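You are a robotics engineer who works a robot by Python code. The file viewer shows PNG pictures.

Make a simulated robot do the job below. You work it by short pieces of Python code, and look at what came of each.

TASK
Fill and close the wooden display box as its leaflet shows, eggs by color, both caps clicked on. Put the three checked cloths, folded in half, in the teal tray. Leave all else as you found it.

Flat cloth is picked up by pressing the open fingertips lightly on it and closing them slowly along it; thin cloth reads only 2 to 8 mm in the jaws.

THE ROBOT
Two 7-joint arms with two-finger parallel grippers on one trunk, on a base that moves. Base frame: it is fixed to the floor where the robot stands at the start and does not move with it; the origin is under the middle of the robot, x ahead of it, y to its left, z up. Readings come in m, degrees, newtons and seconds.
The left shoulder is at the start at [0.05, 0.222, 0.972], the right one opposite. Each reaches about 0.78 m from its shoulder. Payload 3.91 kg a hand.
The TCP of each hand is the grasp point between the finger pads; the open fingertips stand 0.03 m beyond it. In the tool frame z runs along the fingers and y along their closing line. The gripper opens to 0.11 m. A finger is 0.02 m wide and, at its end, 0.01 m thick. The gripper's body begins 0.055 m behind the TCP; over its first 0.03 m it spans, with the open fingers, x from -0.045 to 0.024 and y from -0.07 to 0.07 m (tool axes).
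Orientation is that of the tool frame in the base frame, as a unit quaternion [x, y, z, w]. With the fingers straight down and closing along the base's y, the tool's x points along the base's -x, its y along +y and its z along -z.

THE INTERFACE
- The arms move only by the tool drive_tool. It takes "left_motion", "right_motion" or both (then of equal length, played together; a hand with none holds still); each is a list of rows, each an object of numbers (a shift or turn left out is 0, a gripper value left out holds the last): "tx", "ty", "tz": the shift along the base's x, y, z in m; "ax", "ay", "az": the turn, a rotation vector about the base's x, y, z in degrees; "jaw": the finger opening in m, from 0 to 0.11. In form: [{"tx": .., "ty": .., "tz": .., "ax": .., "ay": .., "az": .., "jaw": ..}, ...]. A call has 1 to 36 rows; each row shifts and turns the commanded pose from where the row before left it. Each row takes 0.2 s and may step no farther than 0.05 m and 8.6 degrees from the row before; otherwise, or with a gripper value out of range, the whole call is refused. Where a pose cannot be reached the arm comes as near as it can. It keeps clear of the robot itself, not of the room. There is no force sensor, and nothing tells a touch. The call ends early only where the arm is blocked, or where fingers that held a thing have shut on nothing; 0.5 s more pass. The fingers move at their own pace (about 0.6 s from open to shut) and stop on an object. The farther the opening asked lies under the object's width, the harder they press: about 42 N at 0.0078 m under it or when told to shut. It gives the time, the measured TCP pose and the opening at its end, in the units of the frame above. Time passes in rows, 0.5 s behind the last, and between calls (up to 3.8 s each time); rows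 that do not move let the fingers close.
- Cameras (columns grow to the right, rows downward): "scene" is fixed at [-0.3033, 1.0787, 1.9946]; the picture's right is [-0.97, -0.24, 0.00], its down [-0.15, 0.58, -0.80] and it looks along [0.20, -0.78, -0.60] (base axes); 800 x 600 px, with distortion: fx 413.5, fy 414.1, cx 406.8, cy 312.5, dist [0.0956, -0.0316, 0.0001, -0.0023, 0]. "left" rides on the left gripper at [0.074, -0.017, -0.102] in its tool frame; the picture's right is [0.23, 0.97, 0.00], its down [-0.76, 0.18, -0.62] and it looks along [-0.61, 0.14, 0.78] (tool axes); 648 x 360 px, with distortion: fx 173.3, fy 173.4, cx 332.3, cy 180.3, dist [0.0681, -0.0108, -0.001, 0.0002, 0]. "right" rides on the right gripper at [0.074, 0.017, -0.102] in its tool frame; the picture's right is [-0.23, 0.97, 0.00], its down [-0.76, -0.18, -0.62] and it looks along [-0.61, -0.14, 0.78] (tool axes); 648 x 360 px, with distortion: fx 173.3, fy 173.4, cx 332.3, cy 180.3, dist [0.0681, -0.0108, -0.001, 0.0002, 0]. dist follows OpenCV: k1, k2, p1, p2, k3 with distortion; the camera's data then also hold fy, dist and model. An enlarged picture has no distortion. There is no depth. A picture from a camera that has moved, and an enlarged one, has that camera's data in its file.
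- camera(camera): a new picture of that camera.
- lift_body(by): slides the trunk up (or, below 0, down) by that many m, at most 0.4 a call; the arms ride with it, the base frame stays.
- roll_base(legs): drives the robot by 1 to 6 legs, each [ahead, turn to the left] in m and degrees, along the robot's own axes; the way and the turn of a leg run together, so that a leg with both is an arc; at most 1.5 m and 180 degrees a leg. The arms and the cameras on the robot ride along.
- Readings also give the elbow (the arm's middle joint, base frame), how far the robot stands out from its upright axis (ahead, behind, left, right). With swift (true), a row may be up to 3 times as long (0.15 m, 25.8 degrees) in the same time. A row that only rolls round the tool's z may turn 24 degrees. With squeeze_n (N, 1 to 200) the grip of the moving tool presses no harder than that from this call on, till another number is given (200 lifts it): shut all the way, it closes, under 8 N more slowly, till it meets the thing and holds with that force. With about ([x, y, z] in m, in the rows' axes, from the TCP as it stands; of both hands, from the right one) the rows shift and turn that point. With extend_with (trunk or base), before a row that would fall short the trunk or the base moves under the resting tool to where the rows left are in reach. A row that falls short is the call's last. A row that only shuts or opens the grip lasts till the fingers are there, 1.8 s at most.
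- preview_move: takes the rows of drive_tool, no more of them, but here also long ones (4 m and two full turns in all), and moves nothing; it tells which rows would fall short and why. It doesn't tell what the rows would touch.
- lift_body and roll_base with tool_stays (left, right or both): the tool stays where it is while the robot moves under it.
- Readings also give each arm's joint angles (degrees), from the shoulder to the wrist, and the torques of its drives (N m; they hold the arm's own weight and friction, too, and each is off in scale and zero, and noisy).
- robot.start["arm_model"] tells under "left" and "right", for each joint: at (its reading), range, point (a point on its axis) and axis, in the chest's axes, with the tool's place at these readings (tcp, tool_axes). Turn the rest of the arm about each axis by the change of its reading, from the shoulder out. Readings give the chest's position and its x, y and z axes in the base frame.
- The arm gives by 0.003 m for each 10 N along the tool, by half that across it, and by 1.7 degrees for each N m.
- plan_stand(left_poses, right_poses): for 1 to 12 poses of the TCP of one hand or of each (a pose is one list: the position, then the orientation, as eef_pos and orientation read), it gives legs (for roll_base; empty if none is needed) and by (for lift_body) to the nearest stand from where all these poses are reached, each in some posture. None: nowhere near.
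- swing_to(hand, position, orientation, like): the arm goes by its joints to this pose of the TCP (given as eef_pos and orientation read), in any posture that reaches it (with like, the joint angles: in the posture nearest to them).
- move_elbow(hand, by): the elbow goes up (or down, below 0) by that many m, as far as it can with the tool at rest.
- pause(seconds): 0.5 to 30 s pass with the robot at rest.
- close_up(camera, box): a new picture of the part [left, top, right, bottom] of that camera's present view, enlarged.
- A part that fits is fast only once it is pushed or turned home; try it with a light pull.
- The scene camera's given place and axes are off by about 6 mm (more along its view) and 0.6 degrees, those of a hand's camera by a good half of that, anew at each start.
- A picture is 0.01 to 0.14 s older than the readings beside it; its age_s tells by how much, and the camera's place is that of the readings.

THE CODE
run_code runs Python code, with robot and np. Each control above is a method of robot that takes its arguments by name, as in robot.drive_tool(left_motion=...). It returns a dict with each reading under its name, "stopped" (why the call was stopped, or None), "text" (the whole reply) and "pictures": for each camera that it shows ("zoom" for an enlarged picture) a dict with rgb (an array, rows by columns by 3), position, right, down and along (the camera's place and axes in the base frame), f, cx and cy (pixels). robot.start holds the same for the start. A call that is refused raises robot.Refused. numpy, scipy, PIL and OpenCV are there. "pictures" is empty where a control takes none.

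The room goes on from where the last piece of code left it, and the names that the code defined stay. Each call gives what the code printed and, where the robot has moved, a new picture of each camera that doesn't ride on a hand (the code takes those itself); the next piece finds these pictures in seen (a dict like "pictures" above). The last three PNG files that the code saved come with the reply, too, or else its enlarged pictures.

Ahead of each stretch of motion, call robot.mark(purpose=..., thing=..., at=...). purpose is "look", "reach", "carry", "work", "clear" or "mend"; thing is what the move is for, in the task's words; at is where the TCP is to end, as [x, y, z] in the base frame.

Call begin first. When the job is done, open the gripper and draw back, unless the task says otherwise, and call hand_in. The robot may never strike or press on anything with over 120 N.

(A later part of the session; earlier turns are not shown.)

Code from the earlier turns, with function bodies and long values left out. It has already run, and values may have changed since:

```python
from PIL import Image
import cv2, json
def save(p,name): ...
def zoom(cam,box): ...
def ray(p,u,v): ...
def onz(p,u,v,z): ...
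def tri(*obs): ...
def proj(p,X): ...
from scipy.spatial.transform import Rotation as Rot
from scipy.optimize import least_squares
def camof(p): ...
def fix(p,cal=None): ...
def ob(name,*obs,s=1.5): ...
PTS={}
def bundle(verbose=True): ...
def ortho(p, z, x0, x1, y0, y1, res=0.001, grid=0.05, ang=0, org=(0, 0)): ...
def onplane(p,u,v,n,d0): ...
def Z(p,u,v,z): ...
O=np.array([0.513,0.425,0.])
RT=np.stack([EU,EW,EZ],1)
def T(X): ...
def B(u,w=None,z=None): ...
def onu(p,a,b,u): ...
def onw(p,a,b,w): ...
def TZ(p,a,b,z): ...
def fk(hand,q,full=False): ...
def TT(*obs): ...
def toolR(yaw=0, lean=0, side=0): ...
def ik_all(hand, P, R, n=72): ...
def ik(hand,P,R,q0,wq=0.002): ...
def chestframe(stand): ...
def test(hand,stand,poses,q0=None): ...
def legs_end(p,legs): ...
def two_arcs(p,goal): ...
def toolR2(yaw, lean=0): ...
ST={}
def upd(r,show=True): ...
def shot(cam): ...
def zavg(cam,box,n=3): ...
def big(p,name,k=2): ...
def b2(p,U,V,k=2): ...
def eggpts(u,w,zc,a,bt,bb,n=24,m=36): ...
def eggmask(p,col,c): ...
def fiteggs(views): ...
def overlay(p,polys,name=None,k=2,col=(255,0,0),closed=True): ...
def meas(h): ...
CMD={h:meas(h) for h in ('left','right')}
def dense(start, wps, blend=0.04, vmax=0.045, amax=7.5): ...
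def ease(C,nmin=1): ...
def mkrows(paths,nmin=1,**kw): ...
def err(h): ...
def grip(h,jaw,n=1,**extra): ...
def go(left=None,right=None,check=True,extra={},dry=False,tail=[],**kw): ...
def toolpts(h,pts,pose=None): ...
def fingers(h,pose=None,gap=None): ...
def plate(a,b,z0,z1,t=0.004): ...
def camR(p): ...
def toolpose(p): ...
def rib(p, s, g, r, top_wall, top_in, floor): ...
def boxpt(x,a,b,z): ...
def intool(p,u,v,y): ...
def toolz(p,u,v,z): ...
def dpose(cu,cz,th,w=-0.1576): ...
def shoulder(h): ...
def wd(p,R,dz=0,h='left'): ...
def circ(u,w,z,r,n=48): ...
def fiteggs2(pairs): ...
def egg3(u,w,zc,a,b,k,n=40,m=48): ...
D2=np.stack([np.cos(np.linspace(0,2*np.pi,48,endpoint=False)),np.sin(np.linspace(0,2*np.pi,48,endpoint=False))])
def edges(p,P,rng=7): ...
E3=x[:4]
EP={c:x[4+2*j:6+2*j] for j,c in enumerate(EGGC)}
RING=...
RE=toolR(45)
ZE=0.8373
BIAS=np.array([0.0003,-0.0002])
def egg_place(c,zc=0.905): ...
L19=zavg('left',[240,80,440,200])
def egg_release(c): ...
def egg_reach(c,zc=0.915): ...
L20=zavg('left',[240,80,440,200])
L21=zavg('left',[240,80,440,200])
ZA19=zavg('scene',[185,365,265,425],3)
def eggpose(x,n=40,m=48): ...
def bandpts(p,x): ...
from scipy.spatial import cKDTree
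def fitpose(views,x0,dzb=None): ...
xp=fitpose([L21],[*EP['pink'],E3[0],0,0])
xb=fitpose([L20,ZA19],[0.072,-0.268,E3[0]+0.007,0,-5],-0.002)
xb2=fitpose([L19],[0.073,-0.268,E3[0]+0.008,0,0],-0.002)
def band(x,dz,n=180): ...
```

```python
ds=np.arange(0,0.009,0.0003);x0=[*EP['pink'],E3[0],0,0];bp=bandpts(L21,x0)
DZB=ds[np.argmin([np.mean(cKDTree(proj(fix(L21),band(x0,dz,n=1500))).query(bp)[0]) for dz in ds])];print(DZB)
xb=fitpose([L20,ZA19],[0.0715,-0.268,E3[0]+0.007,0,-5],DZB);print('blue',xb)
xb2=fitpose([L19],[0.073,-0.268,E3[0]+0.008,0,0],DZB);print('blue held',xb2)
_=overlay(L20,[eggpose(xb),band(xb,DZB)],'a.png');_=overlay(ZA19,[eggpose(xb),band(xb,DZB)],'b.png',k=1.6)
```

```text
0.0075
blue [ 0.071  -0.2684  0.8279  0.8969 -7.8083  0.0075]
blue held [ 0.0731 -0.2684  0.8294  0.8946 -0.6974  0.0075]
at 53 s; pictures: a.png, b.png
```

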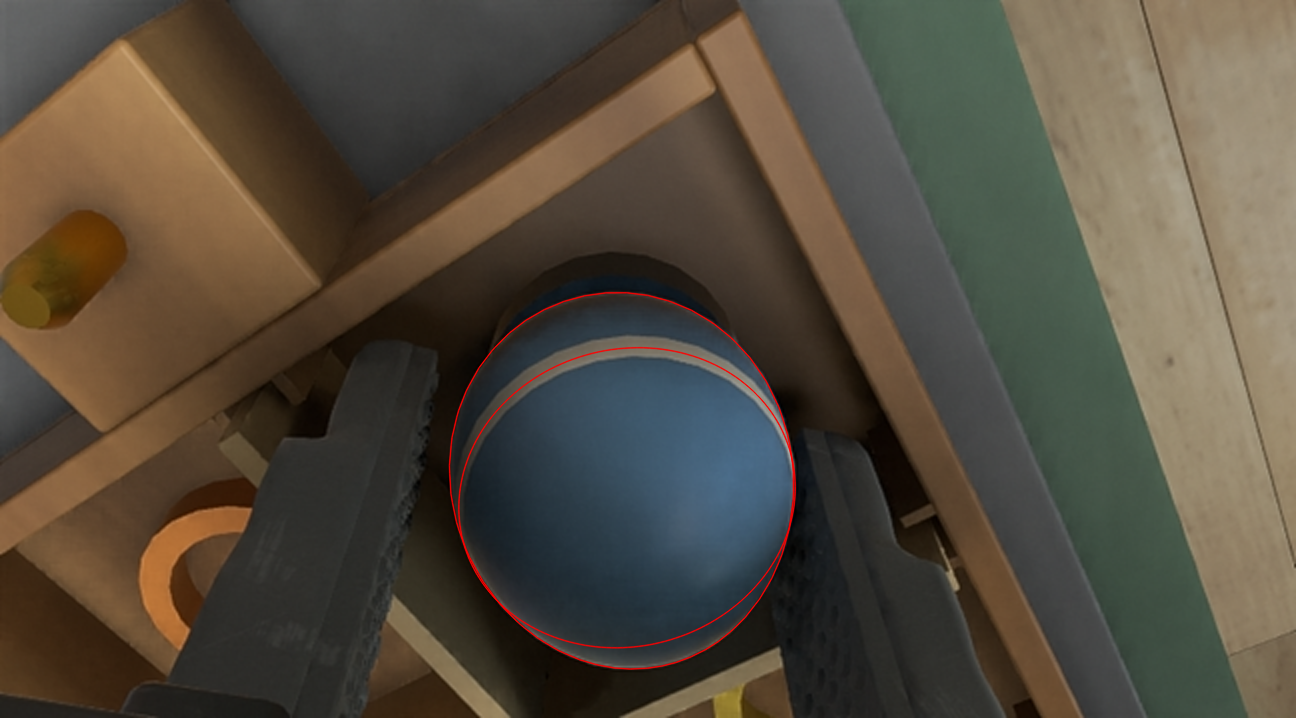

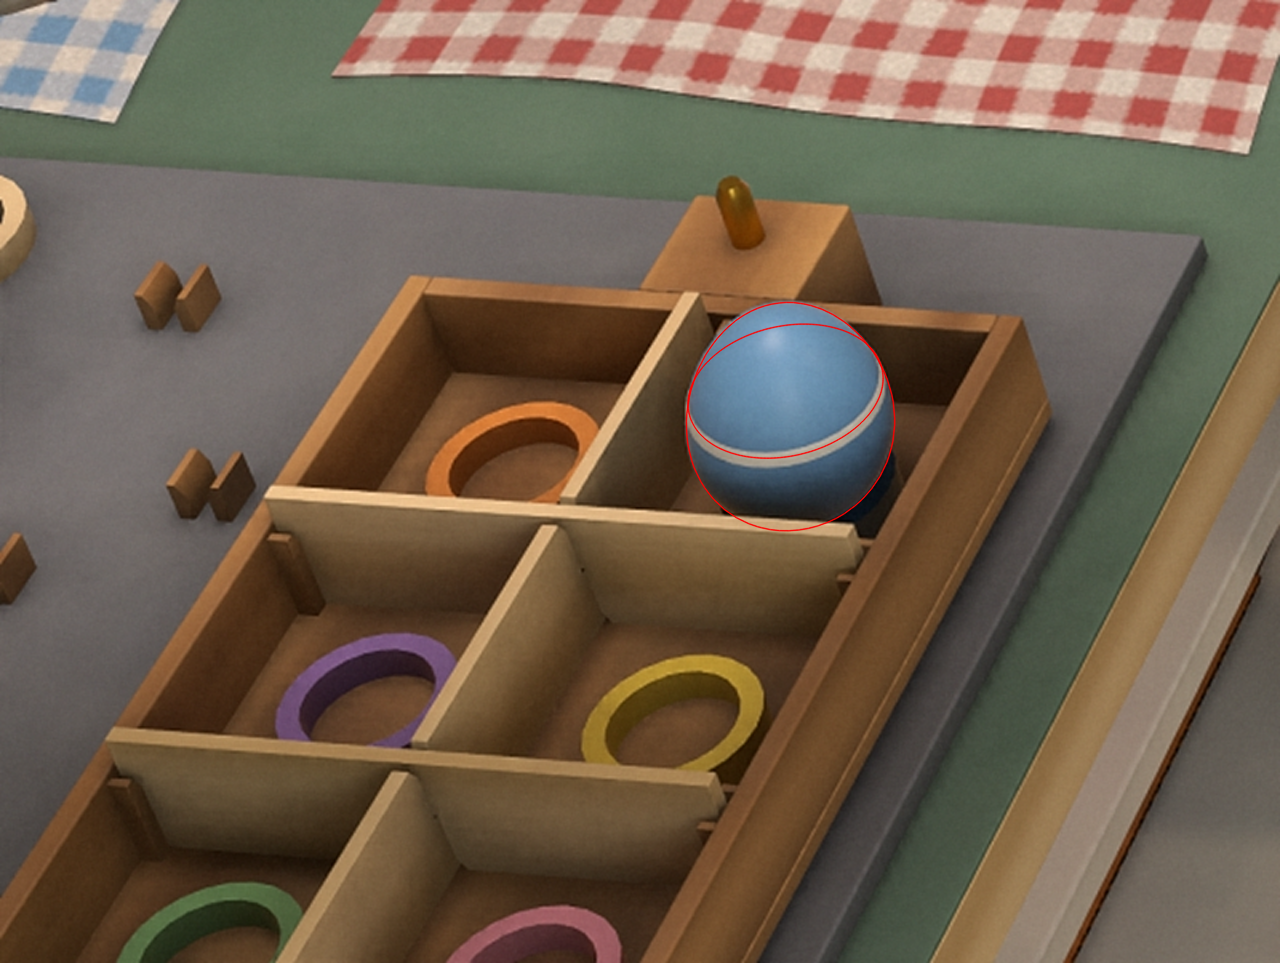

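```python
BIAS=np.array([0.0,-0.0004])
def egg_place(c,zc=0.905,dl=0.0060):
    r=grip('left',0.0,squeeze_n=15)
    assert 0.040<ST['left_finger_gap']<0.048
    p0=T(CMD['left'][0]);t=np.array(RING[c])+BIAS
    robot.mark(purpose='carry',thing=c+' egg onto its ring',at=list(B(*t,ZE+dl)))
    r=go(left=[((p0[0],p0[1],zc),None,None,0.03),((*t,zc),None,None),((*t,0.868),None,None,0.022),((*t,ZE+dl),None,None,0.011)],blend=0.022)
egg_place('pink',zc=0.925)
L22=zavg('left',[240,80,440,200]);print('held',fitpose([L22],[*RING['pink'],E3[0]+0.007,0,0],DZB))
egg_release('pink')
L23=zavg('left',[240,80,440,200]);x=fitpose([L23],[*RING['pink'],E3[0]+0.007,0,0],DZB);print('free',x)
big(L22,'a.png');_=overlay(L23,[eggpose(x),band(x,DZB)],'b.png')
```

```text
left gap 0.0448 T [ 0.3345 -0.2231  0.8373] err [-0.1  0.8  0. ] [-0.29  0.15  0.01] None
left 16 rows; T [ 0.0726 -0.12    0.8452] err [-0.2  0.6  1.9] [-0.22 -0.07  0.01] gap 0.0448 q [  78.   96. -116.  117. -107.   56. -110.] tq [1.17, -0.04, 3.78, 0.53, 0.0, -0.3, 0.11]
held [ 0.0723 -0.1204  0.8283  1.1463 -0.9262  0.0075]
left gap 0.0507 T [ 0.0724 -0.1202  0.8432] err [-0.4  0.4 -0.1] [-0.22 -0.07  0.01] None
free [ 0.0722 -0.1204  0.8283  1.1321 -0.8492  0.0075]
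at 59 s; pictures: scene, a.png, b.png
```

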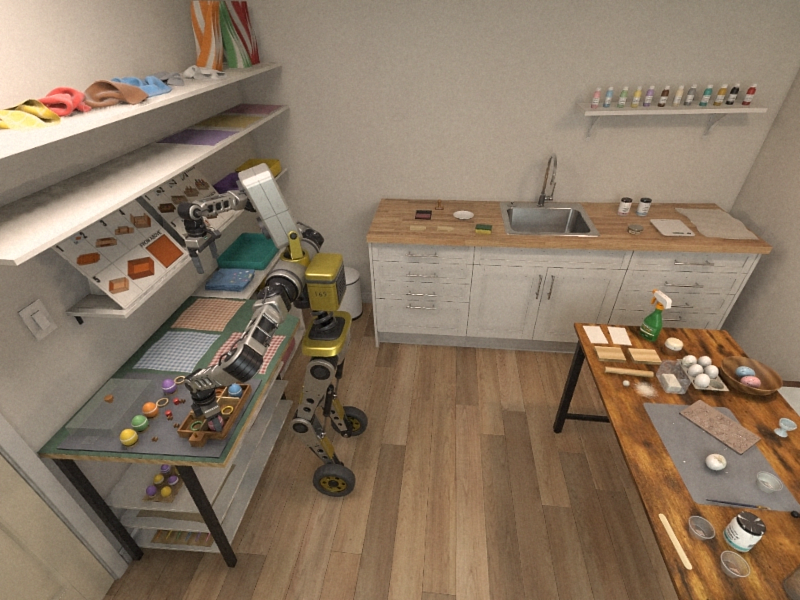

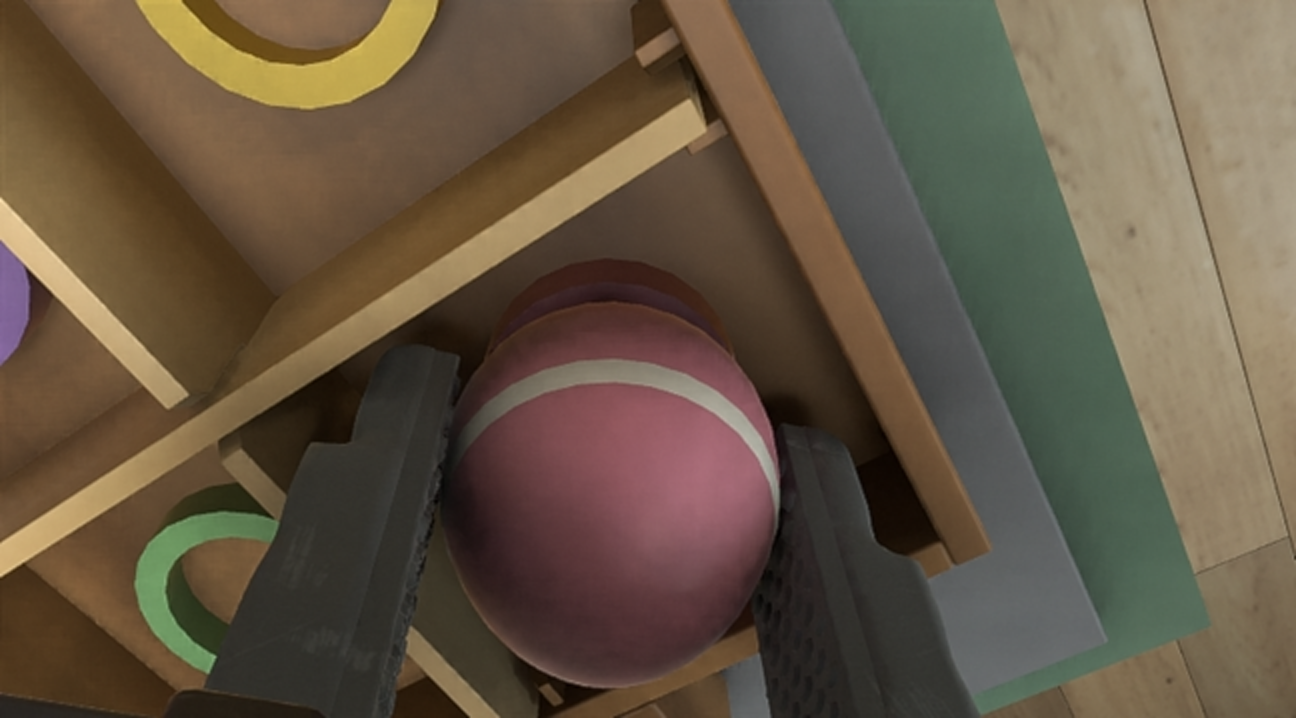

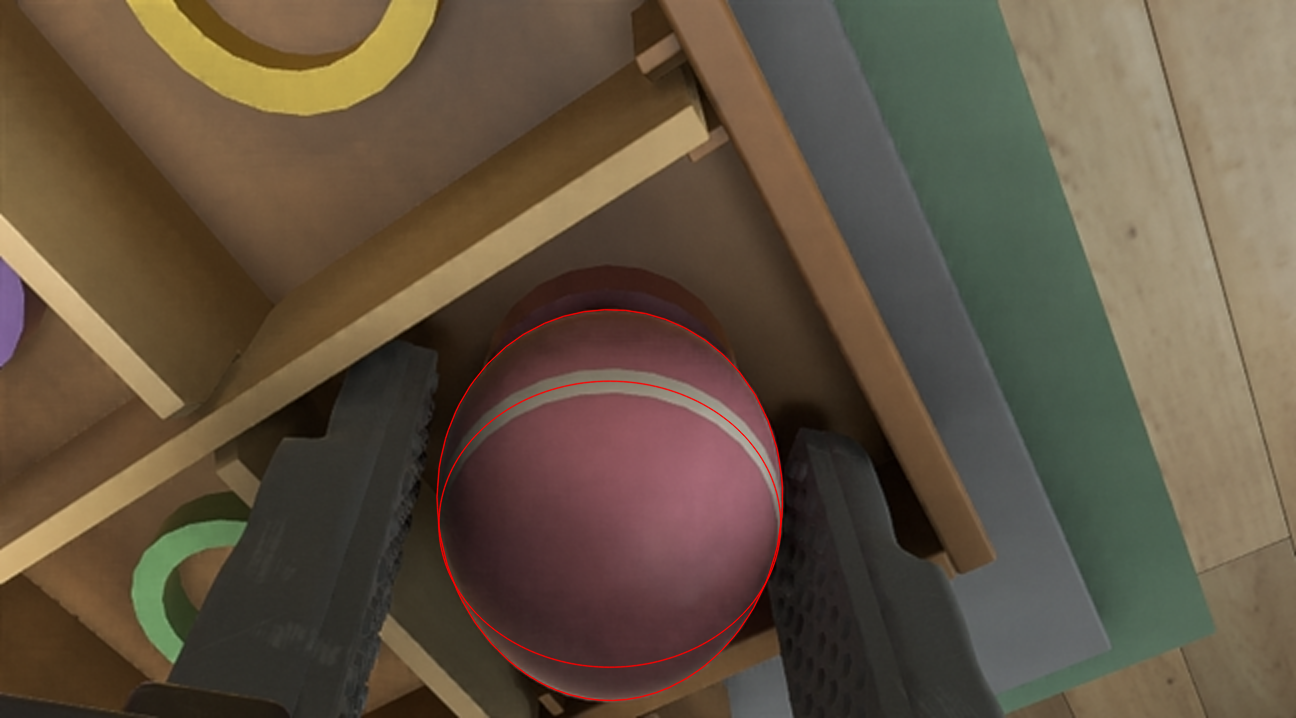

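```python
def egg_do(c,name):
    egg_reach(c)
    La=zavg('left',[240,80,440,200],2);x=fitpose([La],[*EP[c],E3[0],0,0],DZB);print('at pick',x,'tcp',T(meas('left')[0]))
    d=x[:2]-T(meas('left')[0])[:2]
    if np.abs(d).max()>0.0025:
        _=overlay(La,[eggpose(x),band(x,DZB)],name);raise RuntimeError('off centre')
    egg_place(c,zc=0.925,dl=0.0067)
    egg_release(c)
    Lb=zavg('left',[240,80,440,200],2);x=fitpose([Lb],[*RING[c],E3[0]+0.008,0,0],DZB);print('free',x)
    _=overlay(Lb,[eggpose(x),band(x,DZB)],name)
    return La,Lb
LY=egg_do('yellow','a.png')
```

```text
left 13 rows; T [ 0.3336 -0.0496  0.8369] err [-0.7  0.6 -0.4] [-0.47 -0.03  0.01] gap 0.0566 q [  72.   45. -100.   32.  -77.   68. -150.] tq [11.32, 1.69, 3.03, -1.79, -0.07, -0.02, 0.07]
at pick [ 0.3345 -0.0495  0.82    1.0222 -0.554   0.0075] tcp [ 0.3336 -0.0496  0.8369]
left gap 0.0448 T [ 0.3338 -0.0497  0.8375] err [-0.5  0.4  0.2] [-0.47 -0.03  0.01] None
left 16 rows; T [ 0.0716 -0.1947  0.8454] err [-1.2 -0.2  1.4] [-0.47 -0.03  0.01] gap 0.0448 q [  75.   90. -115.  127. -116.   59.  -91.] tq [2.06, 0.9, 3.61, 0.59, -0.4, -0.14, 0.06]
left gap 0.0507 T [ 0.0725 -0.1936  0.8441] err [-0.3  0.9  0.1] [-0.47 -0.03  0.01] None
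free [ 0.0719 -0.1946  0.8284  1.5885 -1.7017  0.0075]
at 67 s; pictures: scene, a.png
```

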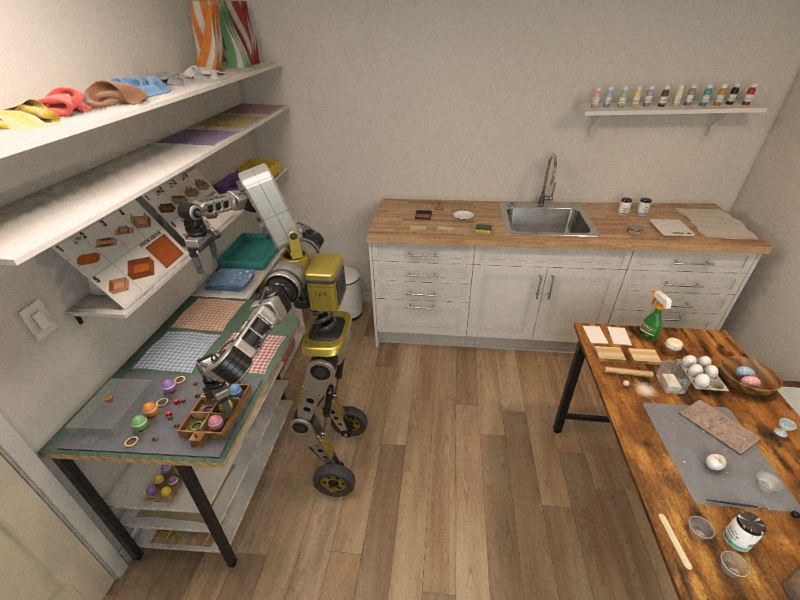

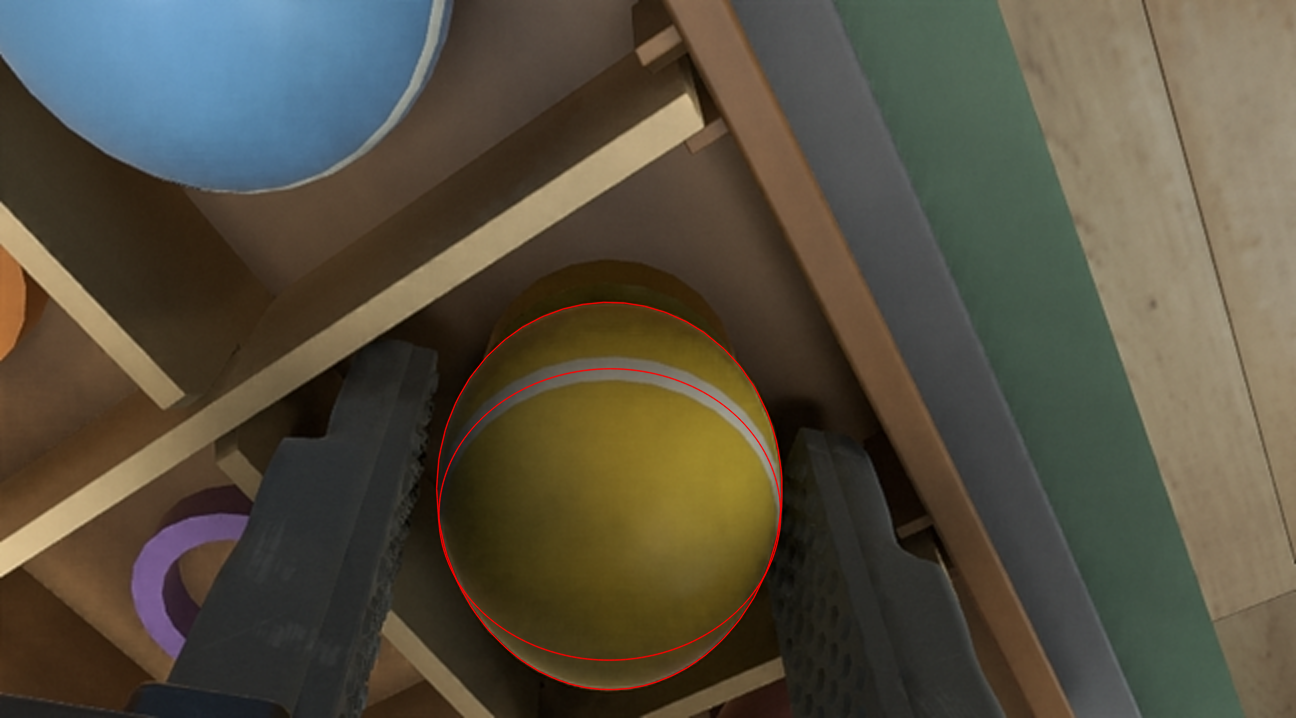

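```python
LO=egg_do('orange','a.png')
LP=egg_do('purple','b.png')
```

```text
left 13 rows; T [ 0.3331 -0.1656  0.8373] err [-1.2  0.   0. ] [-0.11 -0.04  0.16] gap 0.0566 q [  77.   48. -105.   61.  -85.   64. -122.] tq [11.74, 1.16, 4.53, -0.33, -0.17, 0.07, 0.12]
at pick [ 0.3342 -0.1654  0.8203  0.8527 -0.7227  0.0075] tcp [ 0.3331 -0.1656  0.8373]
left gap 0.0448 T [ 0.334  -0.1654  0.8375] err [-0.2  0.2  0.2] [-0.22 -0.07  0.16] None
left 14 rows; T [ 0.1462 -0.2684  0.8456] err [-0.5  0.   1.6] [-0.22 -0.07  0.16] gap 0.0448 q [  81.   68. -116.  119. -112.   63.  -78.] tq [6.07, -0.25, 4.22, 0.41, -0.36, -0.24, 0.05]
left gap 0.0507 T [ 0.1462 -0.2683  0.8438] err [-0.5  0.1 -0.2] [-0.11 -0.04  0.16] None
free [ 0.1459 -0.2685  0.8284  1.9386 -2.3046  0.0075]
left 12 rows; T [ 0.3341 -0.2822  0.8374] err [-0.5 -0.1  0.1] [-0.25  0.04  0.16] gap 0.0566 q [  78.   40. -106.   71.  -91.   65. -102.] tq [12.63, 0.28, 5.22, -0.72, -0.15, 0.05, 0.05]
at pick [ 0.3344 -0.2811  0.8194  0.6981 -0.5876  0.0075] tcp [ 0.3341 -0.2822  0.8374]
left gap 0.0448 T [ 0.3341 -0.2816  0.8373] err [-0.6  0.5  0. ] [-0.11 -0.04  0.16] None
left 14 rows; T [ 0.1461 -0.1944  0.8452] err [-0.6  0.1  1.2] [-0.11 -0.04  0.16] gap 0.0448 q [  77.   78. -110.  114. -107.   62.  -95.] tq [4.88, 0.59, 4.37, 0.8, -0.29, 0.04, 0.09]
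left gap 0.0507 T [ 0.1462 -0.1943  0.844 ] err [-0.5  0.2 -0. ] [-0.11 -0.04  0.26] None
free [ 0.1462 -0.1945  0.8285  1.1265 -0.4055  0.0075]
at 83 s; pictures: scene, a.png, b.png
```

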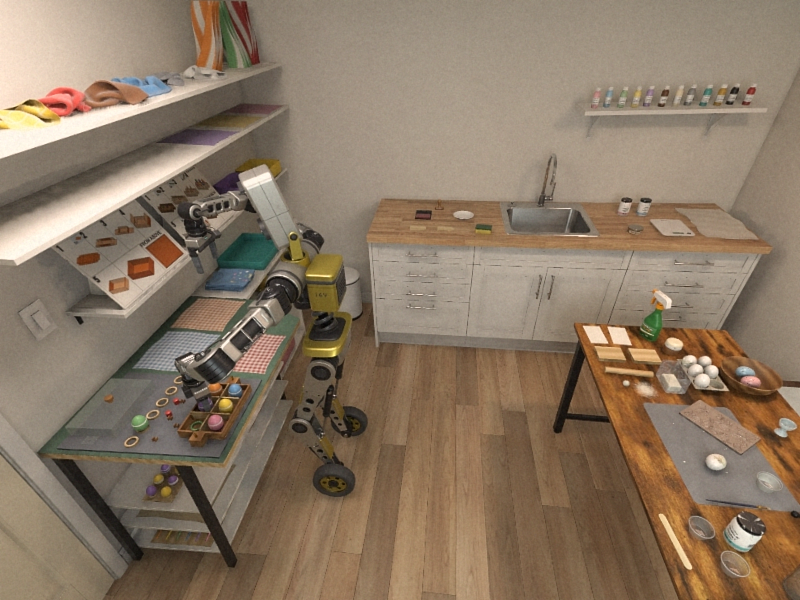

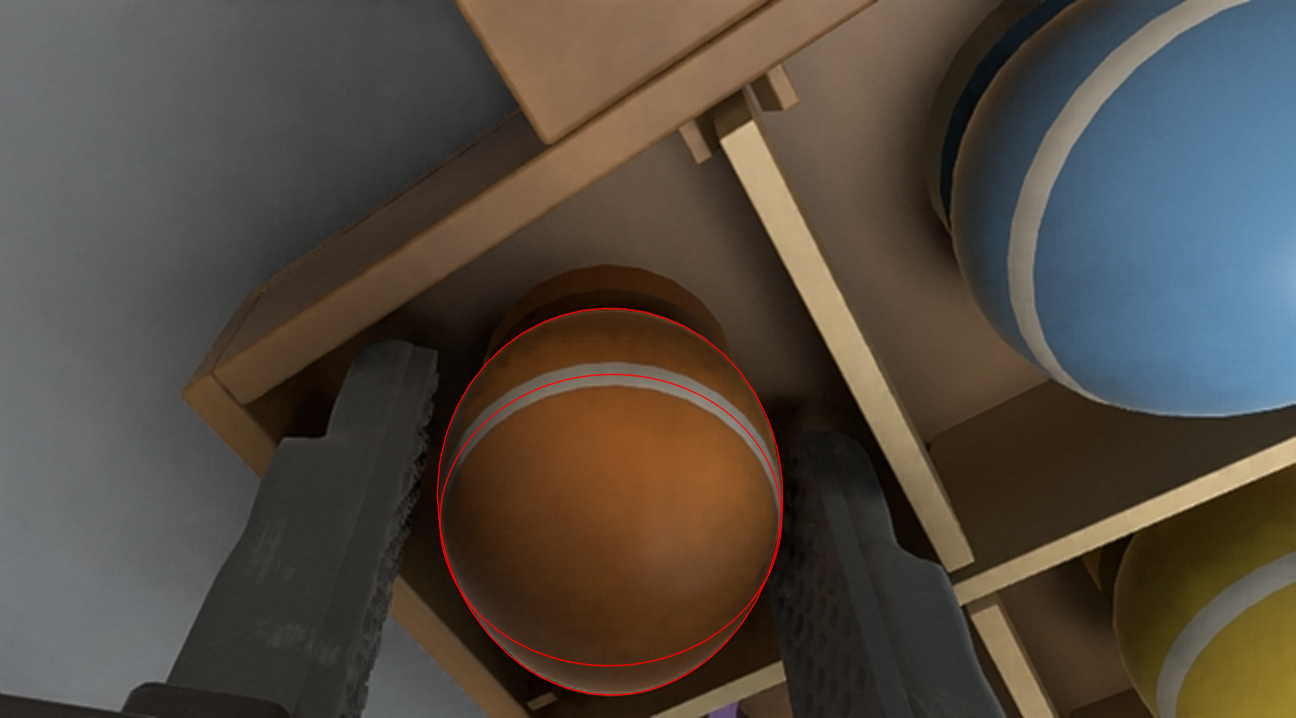

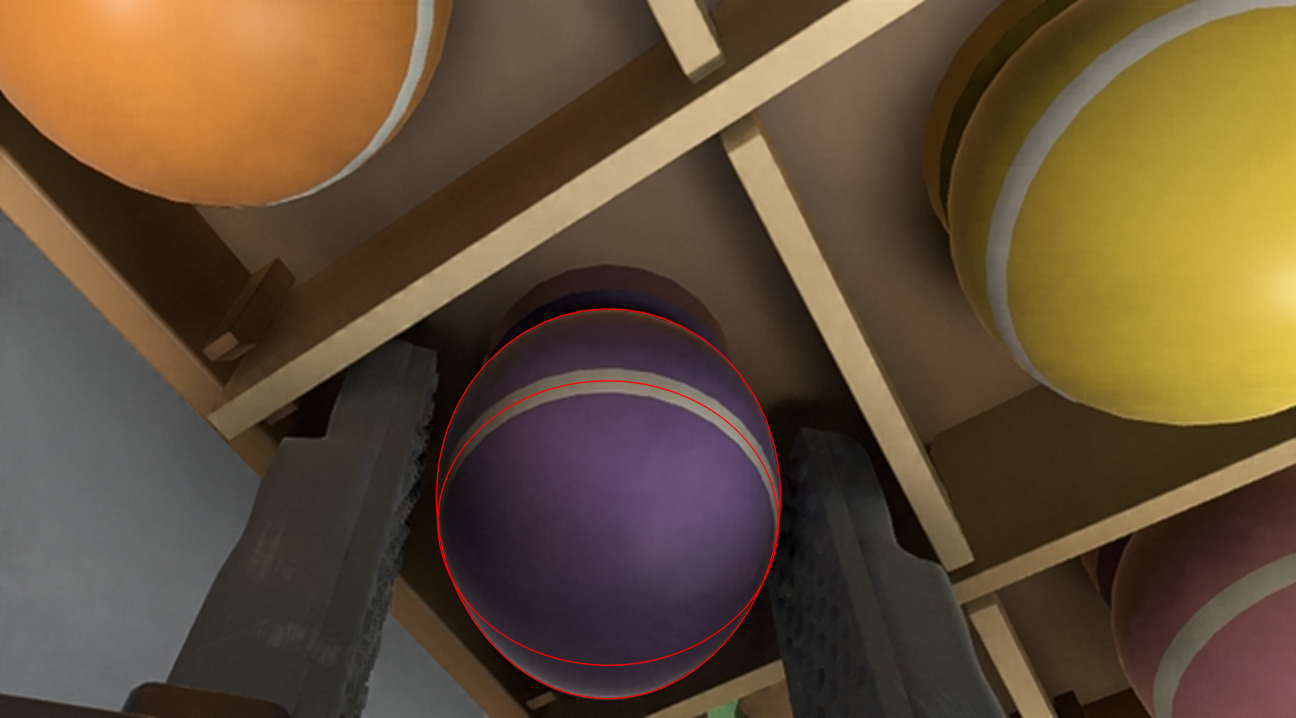

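```python
LG=egg_do('green','a.png')
for n in ('knob','holeL','holeR','lidNL','lidNR','lidFL','lidFR','pinL','pinR'): print(n,T(PTS[n]))
print(shoulder('left'))
for dz in (-0.14,-0.1,-0.06,-0.03,0,0.04):
    print(dz,[(l,wd((0.481-0.02*np.sin(np.radians(l)),-0.181,0.86),toolR2(14,l),dz),wd((0.481-0.02*np.sin(np.radians(l)),-0.181,0.95),toolR2(14,l),dz),wd((0.11-0.02*np.sin(np.radians(l)),-0.194,0.95),toolR2(14,l),dz),wd((0.11-0.02*np.sin(np.radians(l)),-0.194,0.90),toolR2(14,l),dz)) for l in (20,25,30)])
```

```text
left 12 rows; T [ 0.3339 -0.1075  0.8372] err [-0.4  0.4 -0.1] [-0.29  0.15  0.26] gap 0.0566 q [  76.   49. -103.   51.  -82.   66. -134.] tq [11.77, 1.31, 4.33, -0.92, -0.16, 0.03, 0.07]
at pick [ 0.3344 -0.1074  0.82    1.0461 -0.5947  0.0075] tcp [ 0.3339 -0.1075  0.8372]
left gap 0.0448 T [ 0.3335 -0.1081  0.8373] err [-0.8 -0.2  0. ] [-0.25  0.04  0.16] None
left 13 rows; T [ 0.1454 -0.1211  0.8452] err [-1.3 -0.5  1.2] [-0.25  0.04  0.16] gap 0.0448 q [  78.   85. -110.  105. -100.   60. -112.] tq [4.28, 1.05, 4.28, -0.36, -0.34, 0.01, 0.1]
left gap 0.0507 T [ 0.1456 -0.1207  0.8435] err [-1.1 -0.1 -0.5] [-0.25  0.04  0.16] None
free [ 0.1463 -0.1204  0.8283  1.3636 -0.8475  0.0075]
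knob [ 0.4805 -0.1818  0.8554]
holeL [ 0.4791 -0.0468  0.7898]
holeR [ 0.4855 -0.3148  0.7889]
lidNL [ 0.4013 -0.0681  0.8321]
lidNR [ 0.4072 -0.2978  0.8314]
lidFL [ 0.5563 -0.0647  0.8327]
lidFR [ 0.5615 -0.2938  0.8323]
pinL [ 0.1099 -0.0605  0.8406]
pinR [ 0.1094 -0.3281  0.8411]
[-0.1301 -0.3356  1.1995]
-0.14 [(20, 0.559, 0.563, 0.223, 0.213), (25, 0.543, 0.545, 0.206, 0.197), (30, 0.527, 0.528, 0.19, 0.182)]
-0.1 [(20, 0.562, 0.559, 0.214, 0.213), (25, 0.546, 0.542, 0.198, 0.198), (30, 0.531, 0.526, 0.182, 0.185)]
-0.06 [(20, 0.568, 0.559, 0.212, 0.22), (25, 0.552, 0.542, 0.197, 0.208), (30, 0.538, 0.526, 0.184, 0.197)]
-0.03 [(20, 0.574, 0.56, 0.216, 0.23), (25, 0.559, 0.544, 0.202, 0.219), (30, 0.545, 0.528, 0.19, 0.21)]
0 [(20, 0.581, 0.563, 0.223, 0.244), (25, 0.567, 0.547, 0.211, 0.234), (30, 0.554, 0.532, 0.201, 0.226)]
0.04 [(20, 0.594, 0.57, 0.239, 0.266), (25, 0.58, 0.554, 0.229, 0.258), (30, 0.568, 0.54, 0.221, 0.252)]
at 91 s; pictures: scene, a.png
```

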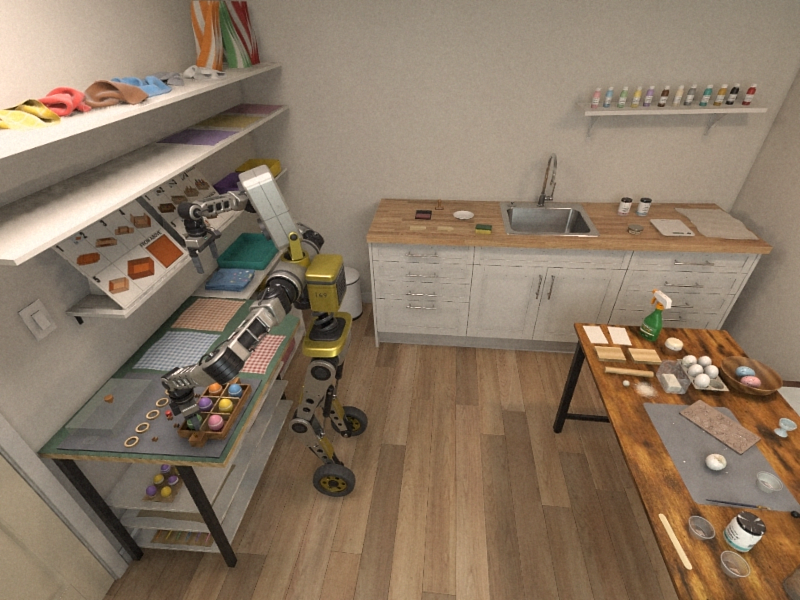

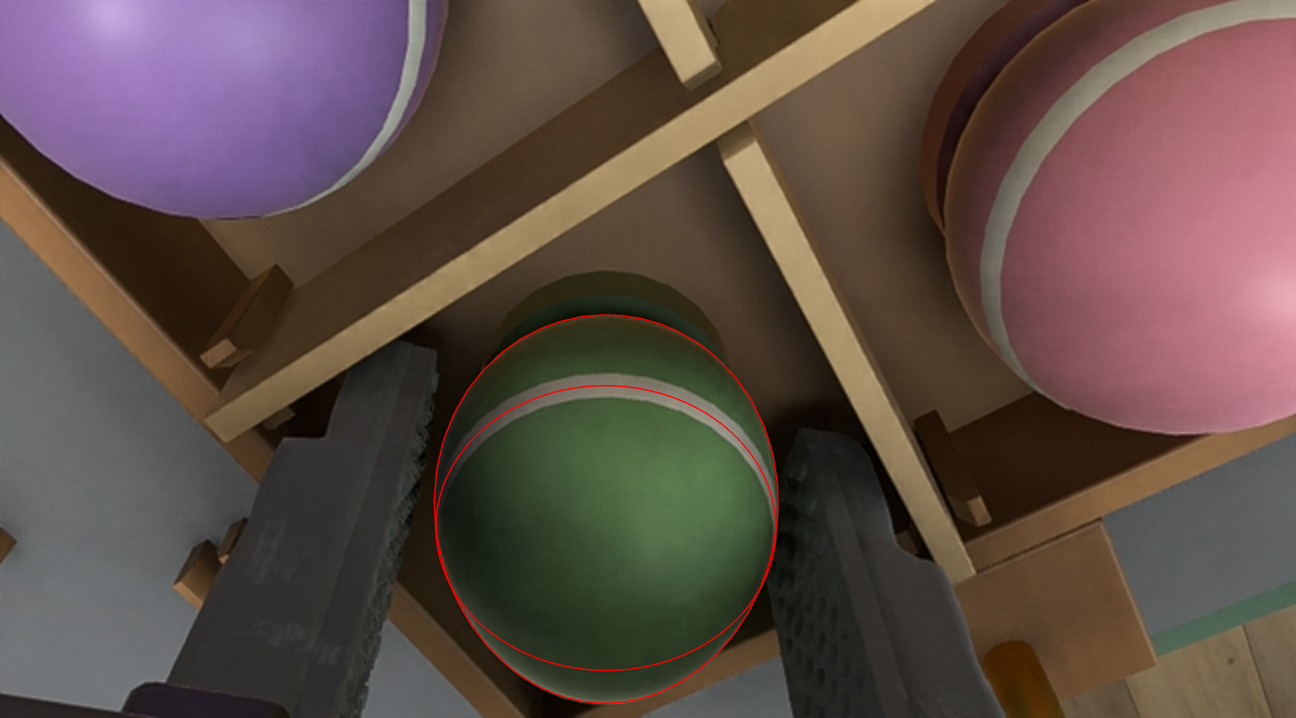

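```python
RL=toolR2(20,24);zd=RL[:,2]@RT
kn=np.array([0.4815,-0.1812,0.851]);gp=kn-0.019*zd;print(gp,wd(gp,RL))
p0=T(CMD['left'][0])
wp=[((p0[0],p0[1],0.915),None,None,0.03),((0.36,-0.175,0.925),toolR2(25,19),0.046),(gp-0.045*zd,RL,None),(gp,None,None,0.018)]
go(left=wp,dry=True,blend=0.022)
robot.mark(purpose='reach',thing='clear lid by its knob',at=list(B(gp)))
r=go(left=wp,blend=0.022)
L30=shot('left');big(L30,'a.png')
L30a=zavg('left',[270,110,410,200]);_=overlay(L30a,fingers('left')+[circ(*kn[:2],0.8555,0.013),circ(*kn[:2],0.8465,0.013)],'b.png')
ZA30=zavg('scene',[165,365,265,455],3);save(ZA30,'c.png')
```

```text
[ 0.4742 -0.1838  0.8684] 0.569
PREVIEW 14 every row is in reach
left 14 rows; T [ 0.4731 -0.1838  0.8678] err [-1.1  0.  -0.6] [-0.09  0.11  0.12] gap 0.0477 q [  77.   30. -100.   37.  -97.   50. -147.] tq [14.02, 0.07, 3.58, -1.3, -0.23, -0.24, 0.05]
at 94 s; pictures: scene, a.png, b.png, c.png
```

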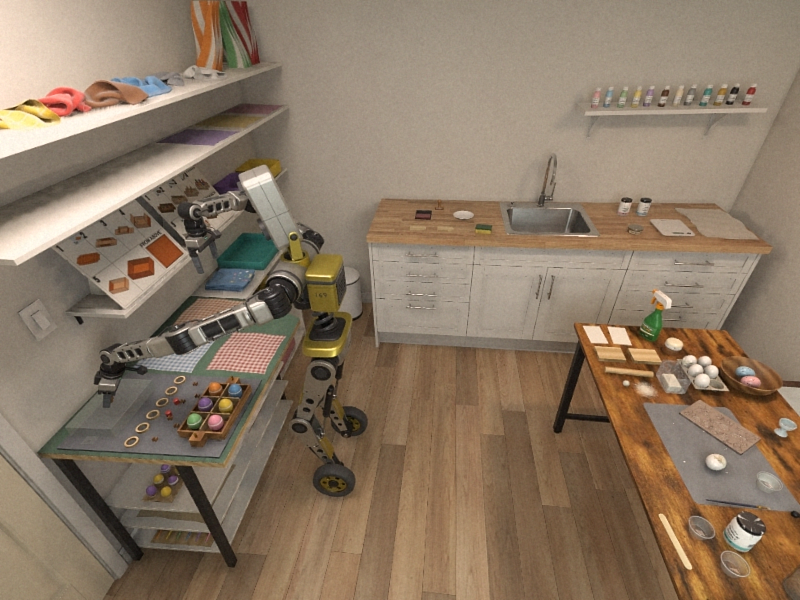

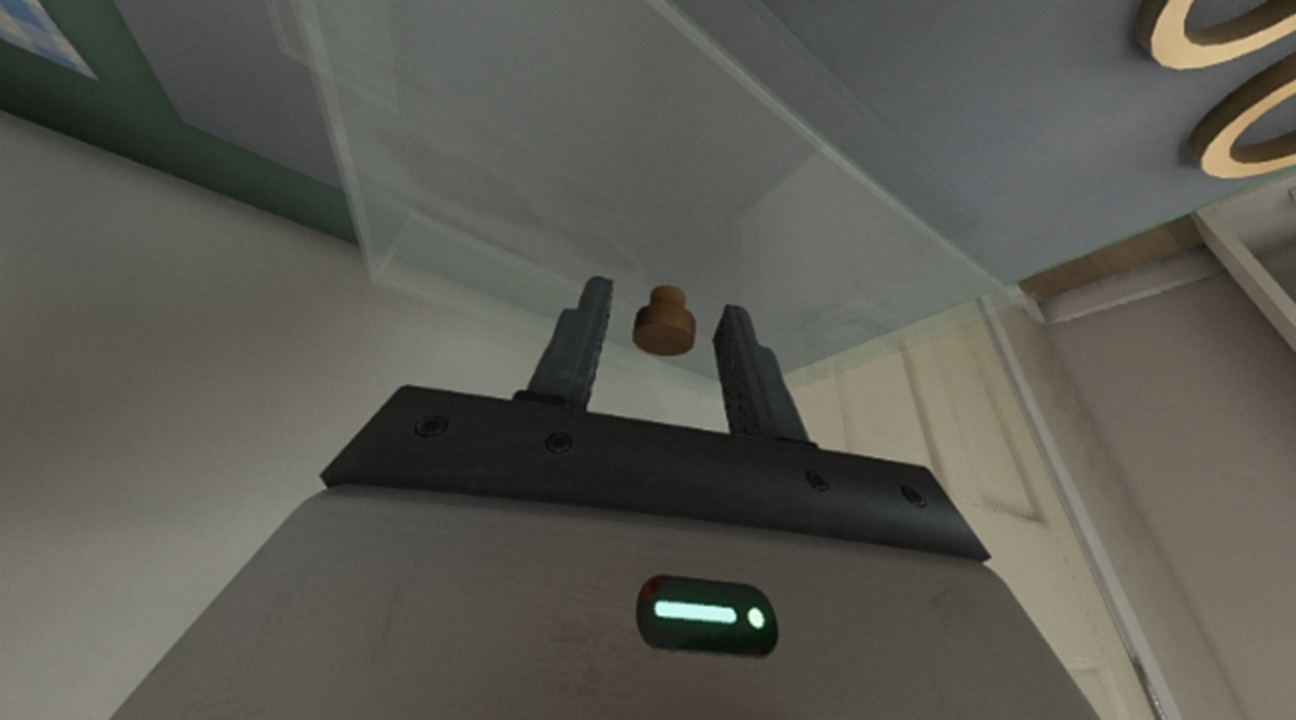

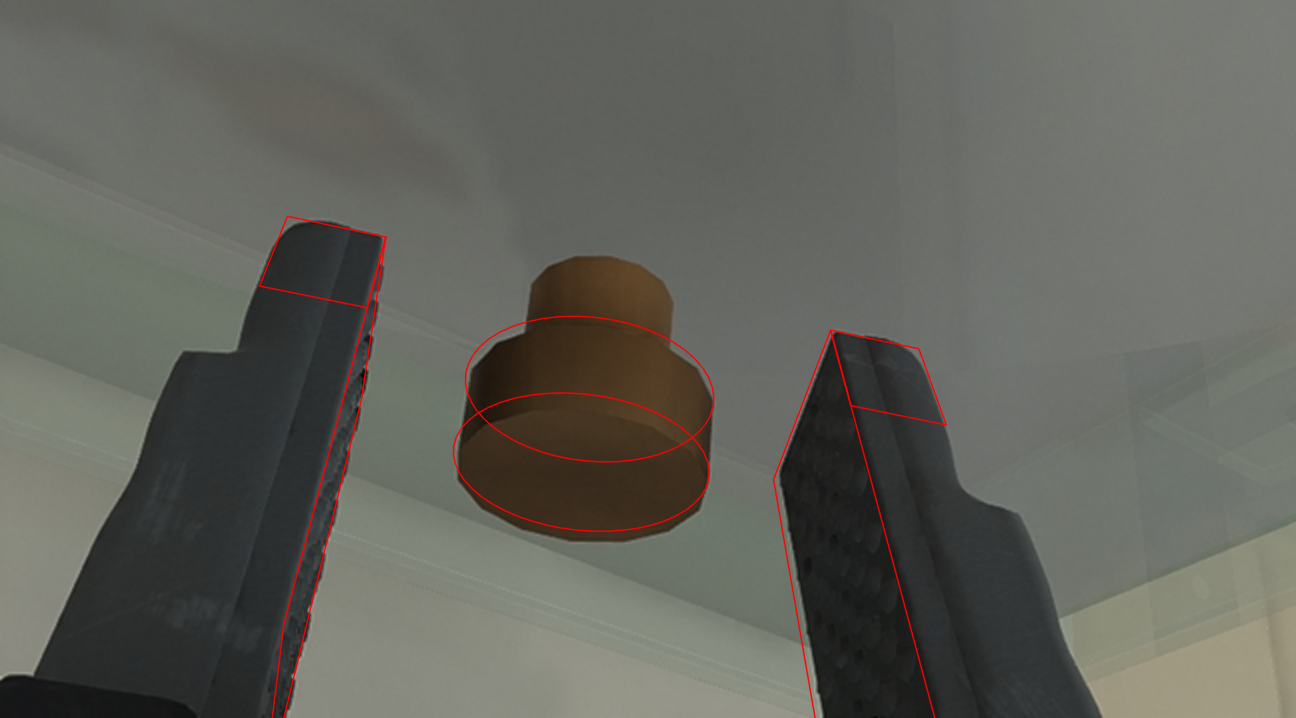

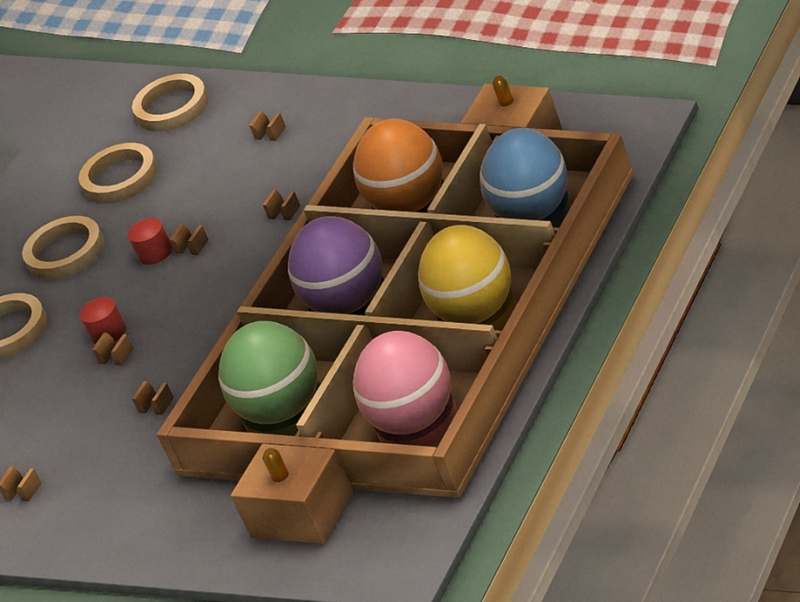

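```python
def enh(p,name,k=2):
    g=p['rgb'].astype(np.float32);lo=cv2.GaussianBlur(g,(0,0),25);im=np.clip((cv2.GaussianBlur(g,(0,0),0.7)-lo)*6+128,0,255).astype(np.uint8)
    q=dict(p);q['rgb']=im
    if name: big(q,name,k)
    return q
BOXL=[385,100,535,200];BOXR=[110,0,290,150]
L31l=zavg('left',BOXL,6);L31r=zavg('left',BOXR,6);ZL31=zavg('scene',[50,365,160,455],5)
r=grip('left',0.0,squeeze_n=40)
L32l=zavg('left',BOXL,6);L32r=zavg('left',BOXR,6);ZL32=zavg('scene',[50,365,160,455],5)
a_=np.hstack([enh(L31l,None)['rgb'],enh(L32l,None)['rgb']]);b_=np.hstack([enh(L31r,None)['rgb'],enh(L32r,None)['rgb']])
Image.fromarray(np.vstack([a_,b_])).save('a.png');enh(L32l,'b.png');save(ZL32,'c.png')
```

```text
left gap 0.0252 T [ 0.4733 -0.184   0.8678] err [-1.  -0.1 -0.6] [-0.09  0.11  0.12] None
at 95 s; pictures: scene, a.png, b.png, c.png
```

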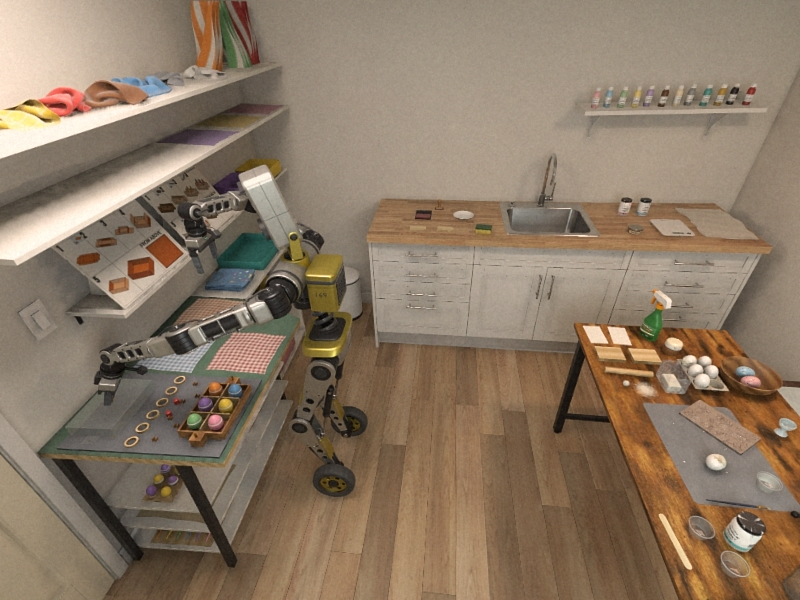

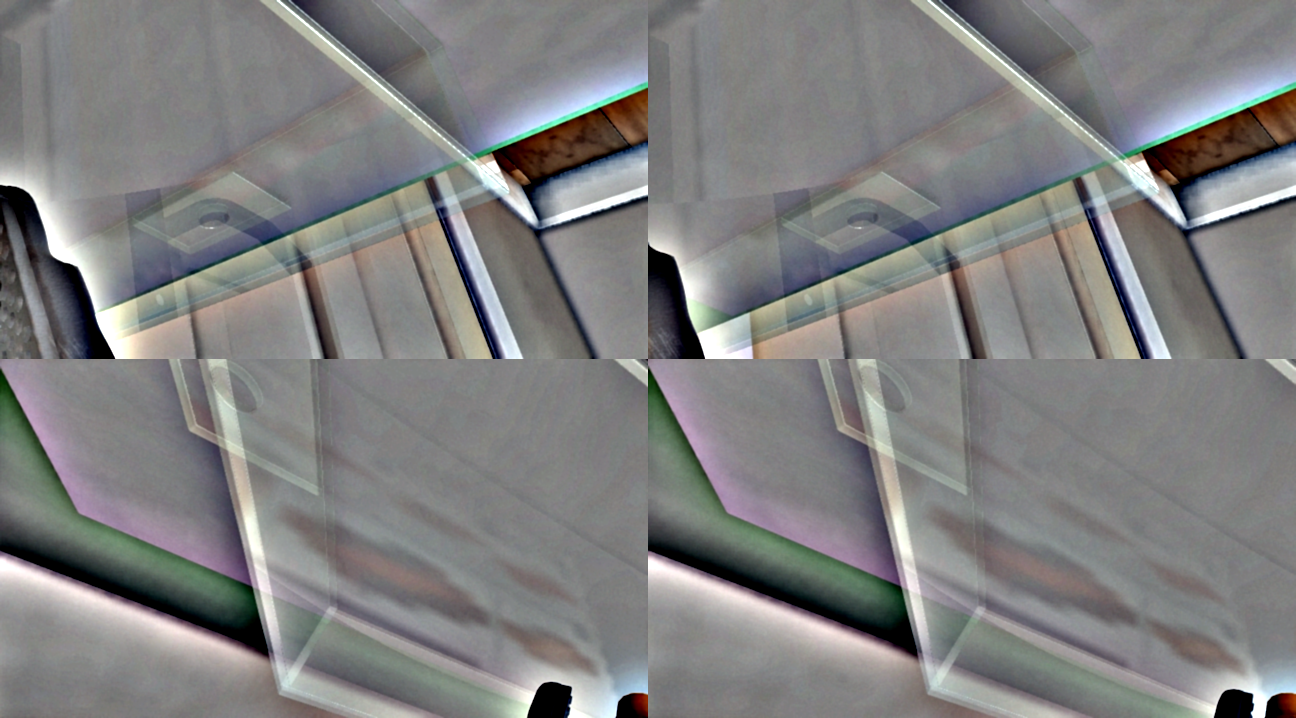

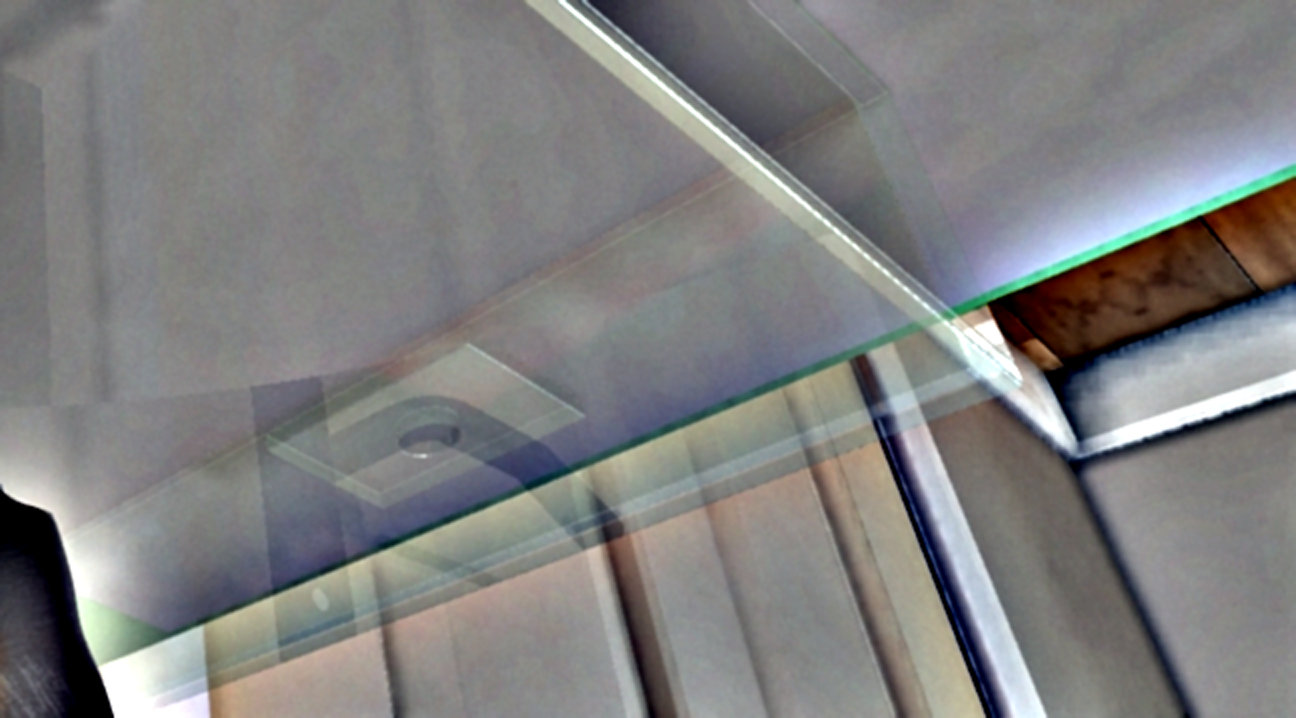

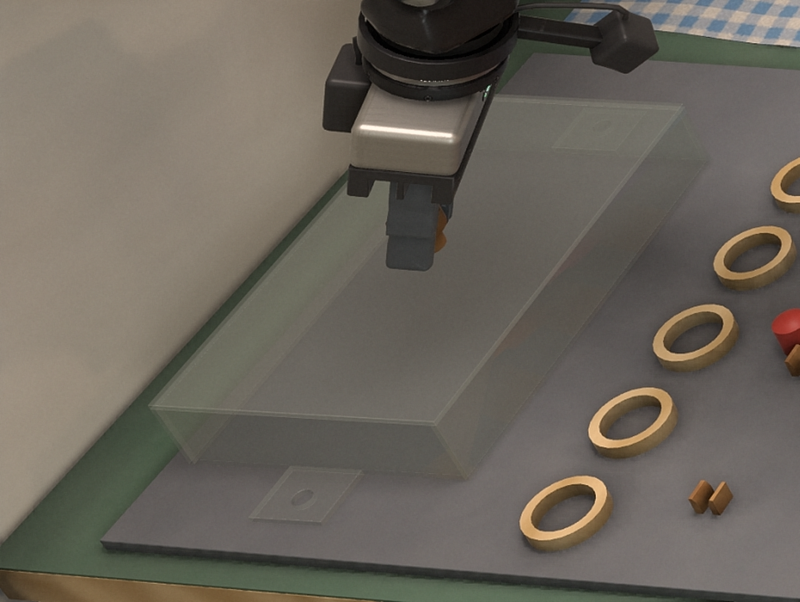

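```python
BH1=[385,135,475,185];BH2=[110,0,215,59]
H1=zavg('left',BH1,8);H2=zavg('left',BH2,8)
hl,hr=T(PTS['holeL']),T(PTS['holeR'])
def lidmodel(hl,hr,zt=0.7895):
    c=(hl[:2]+hr[:2])/2;e=(hl[:2]-hr[:2]);e/=np.linalg.norm(e);n=np.array([e[1],-e[0]])
    def P(a,b,z): return B(*(c+a*n+b*e),z)
    return [circ(*hl[:2],zt,0.0048),circ(*hr[:2],zt,0.0048),np.array([P(sa*0.078,sb*0.115,zt+0.0425) for sa,sb in ((1,1),(1,-1),(-1,-1),(-1,1))])]
_=overlay(enh(H1,None),lidmodel(hl,hr),'a.png');_=overlay(enh(H2,None),lidmodel(hl,hr),'b.png')
GPL=toolpose(H1);print(T(GPL[0]))
```

```text
[ 0.4739 -0.1842  0.8673]
at 95 s; pictures: a.png, b.png
```

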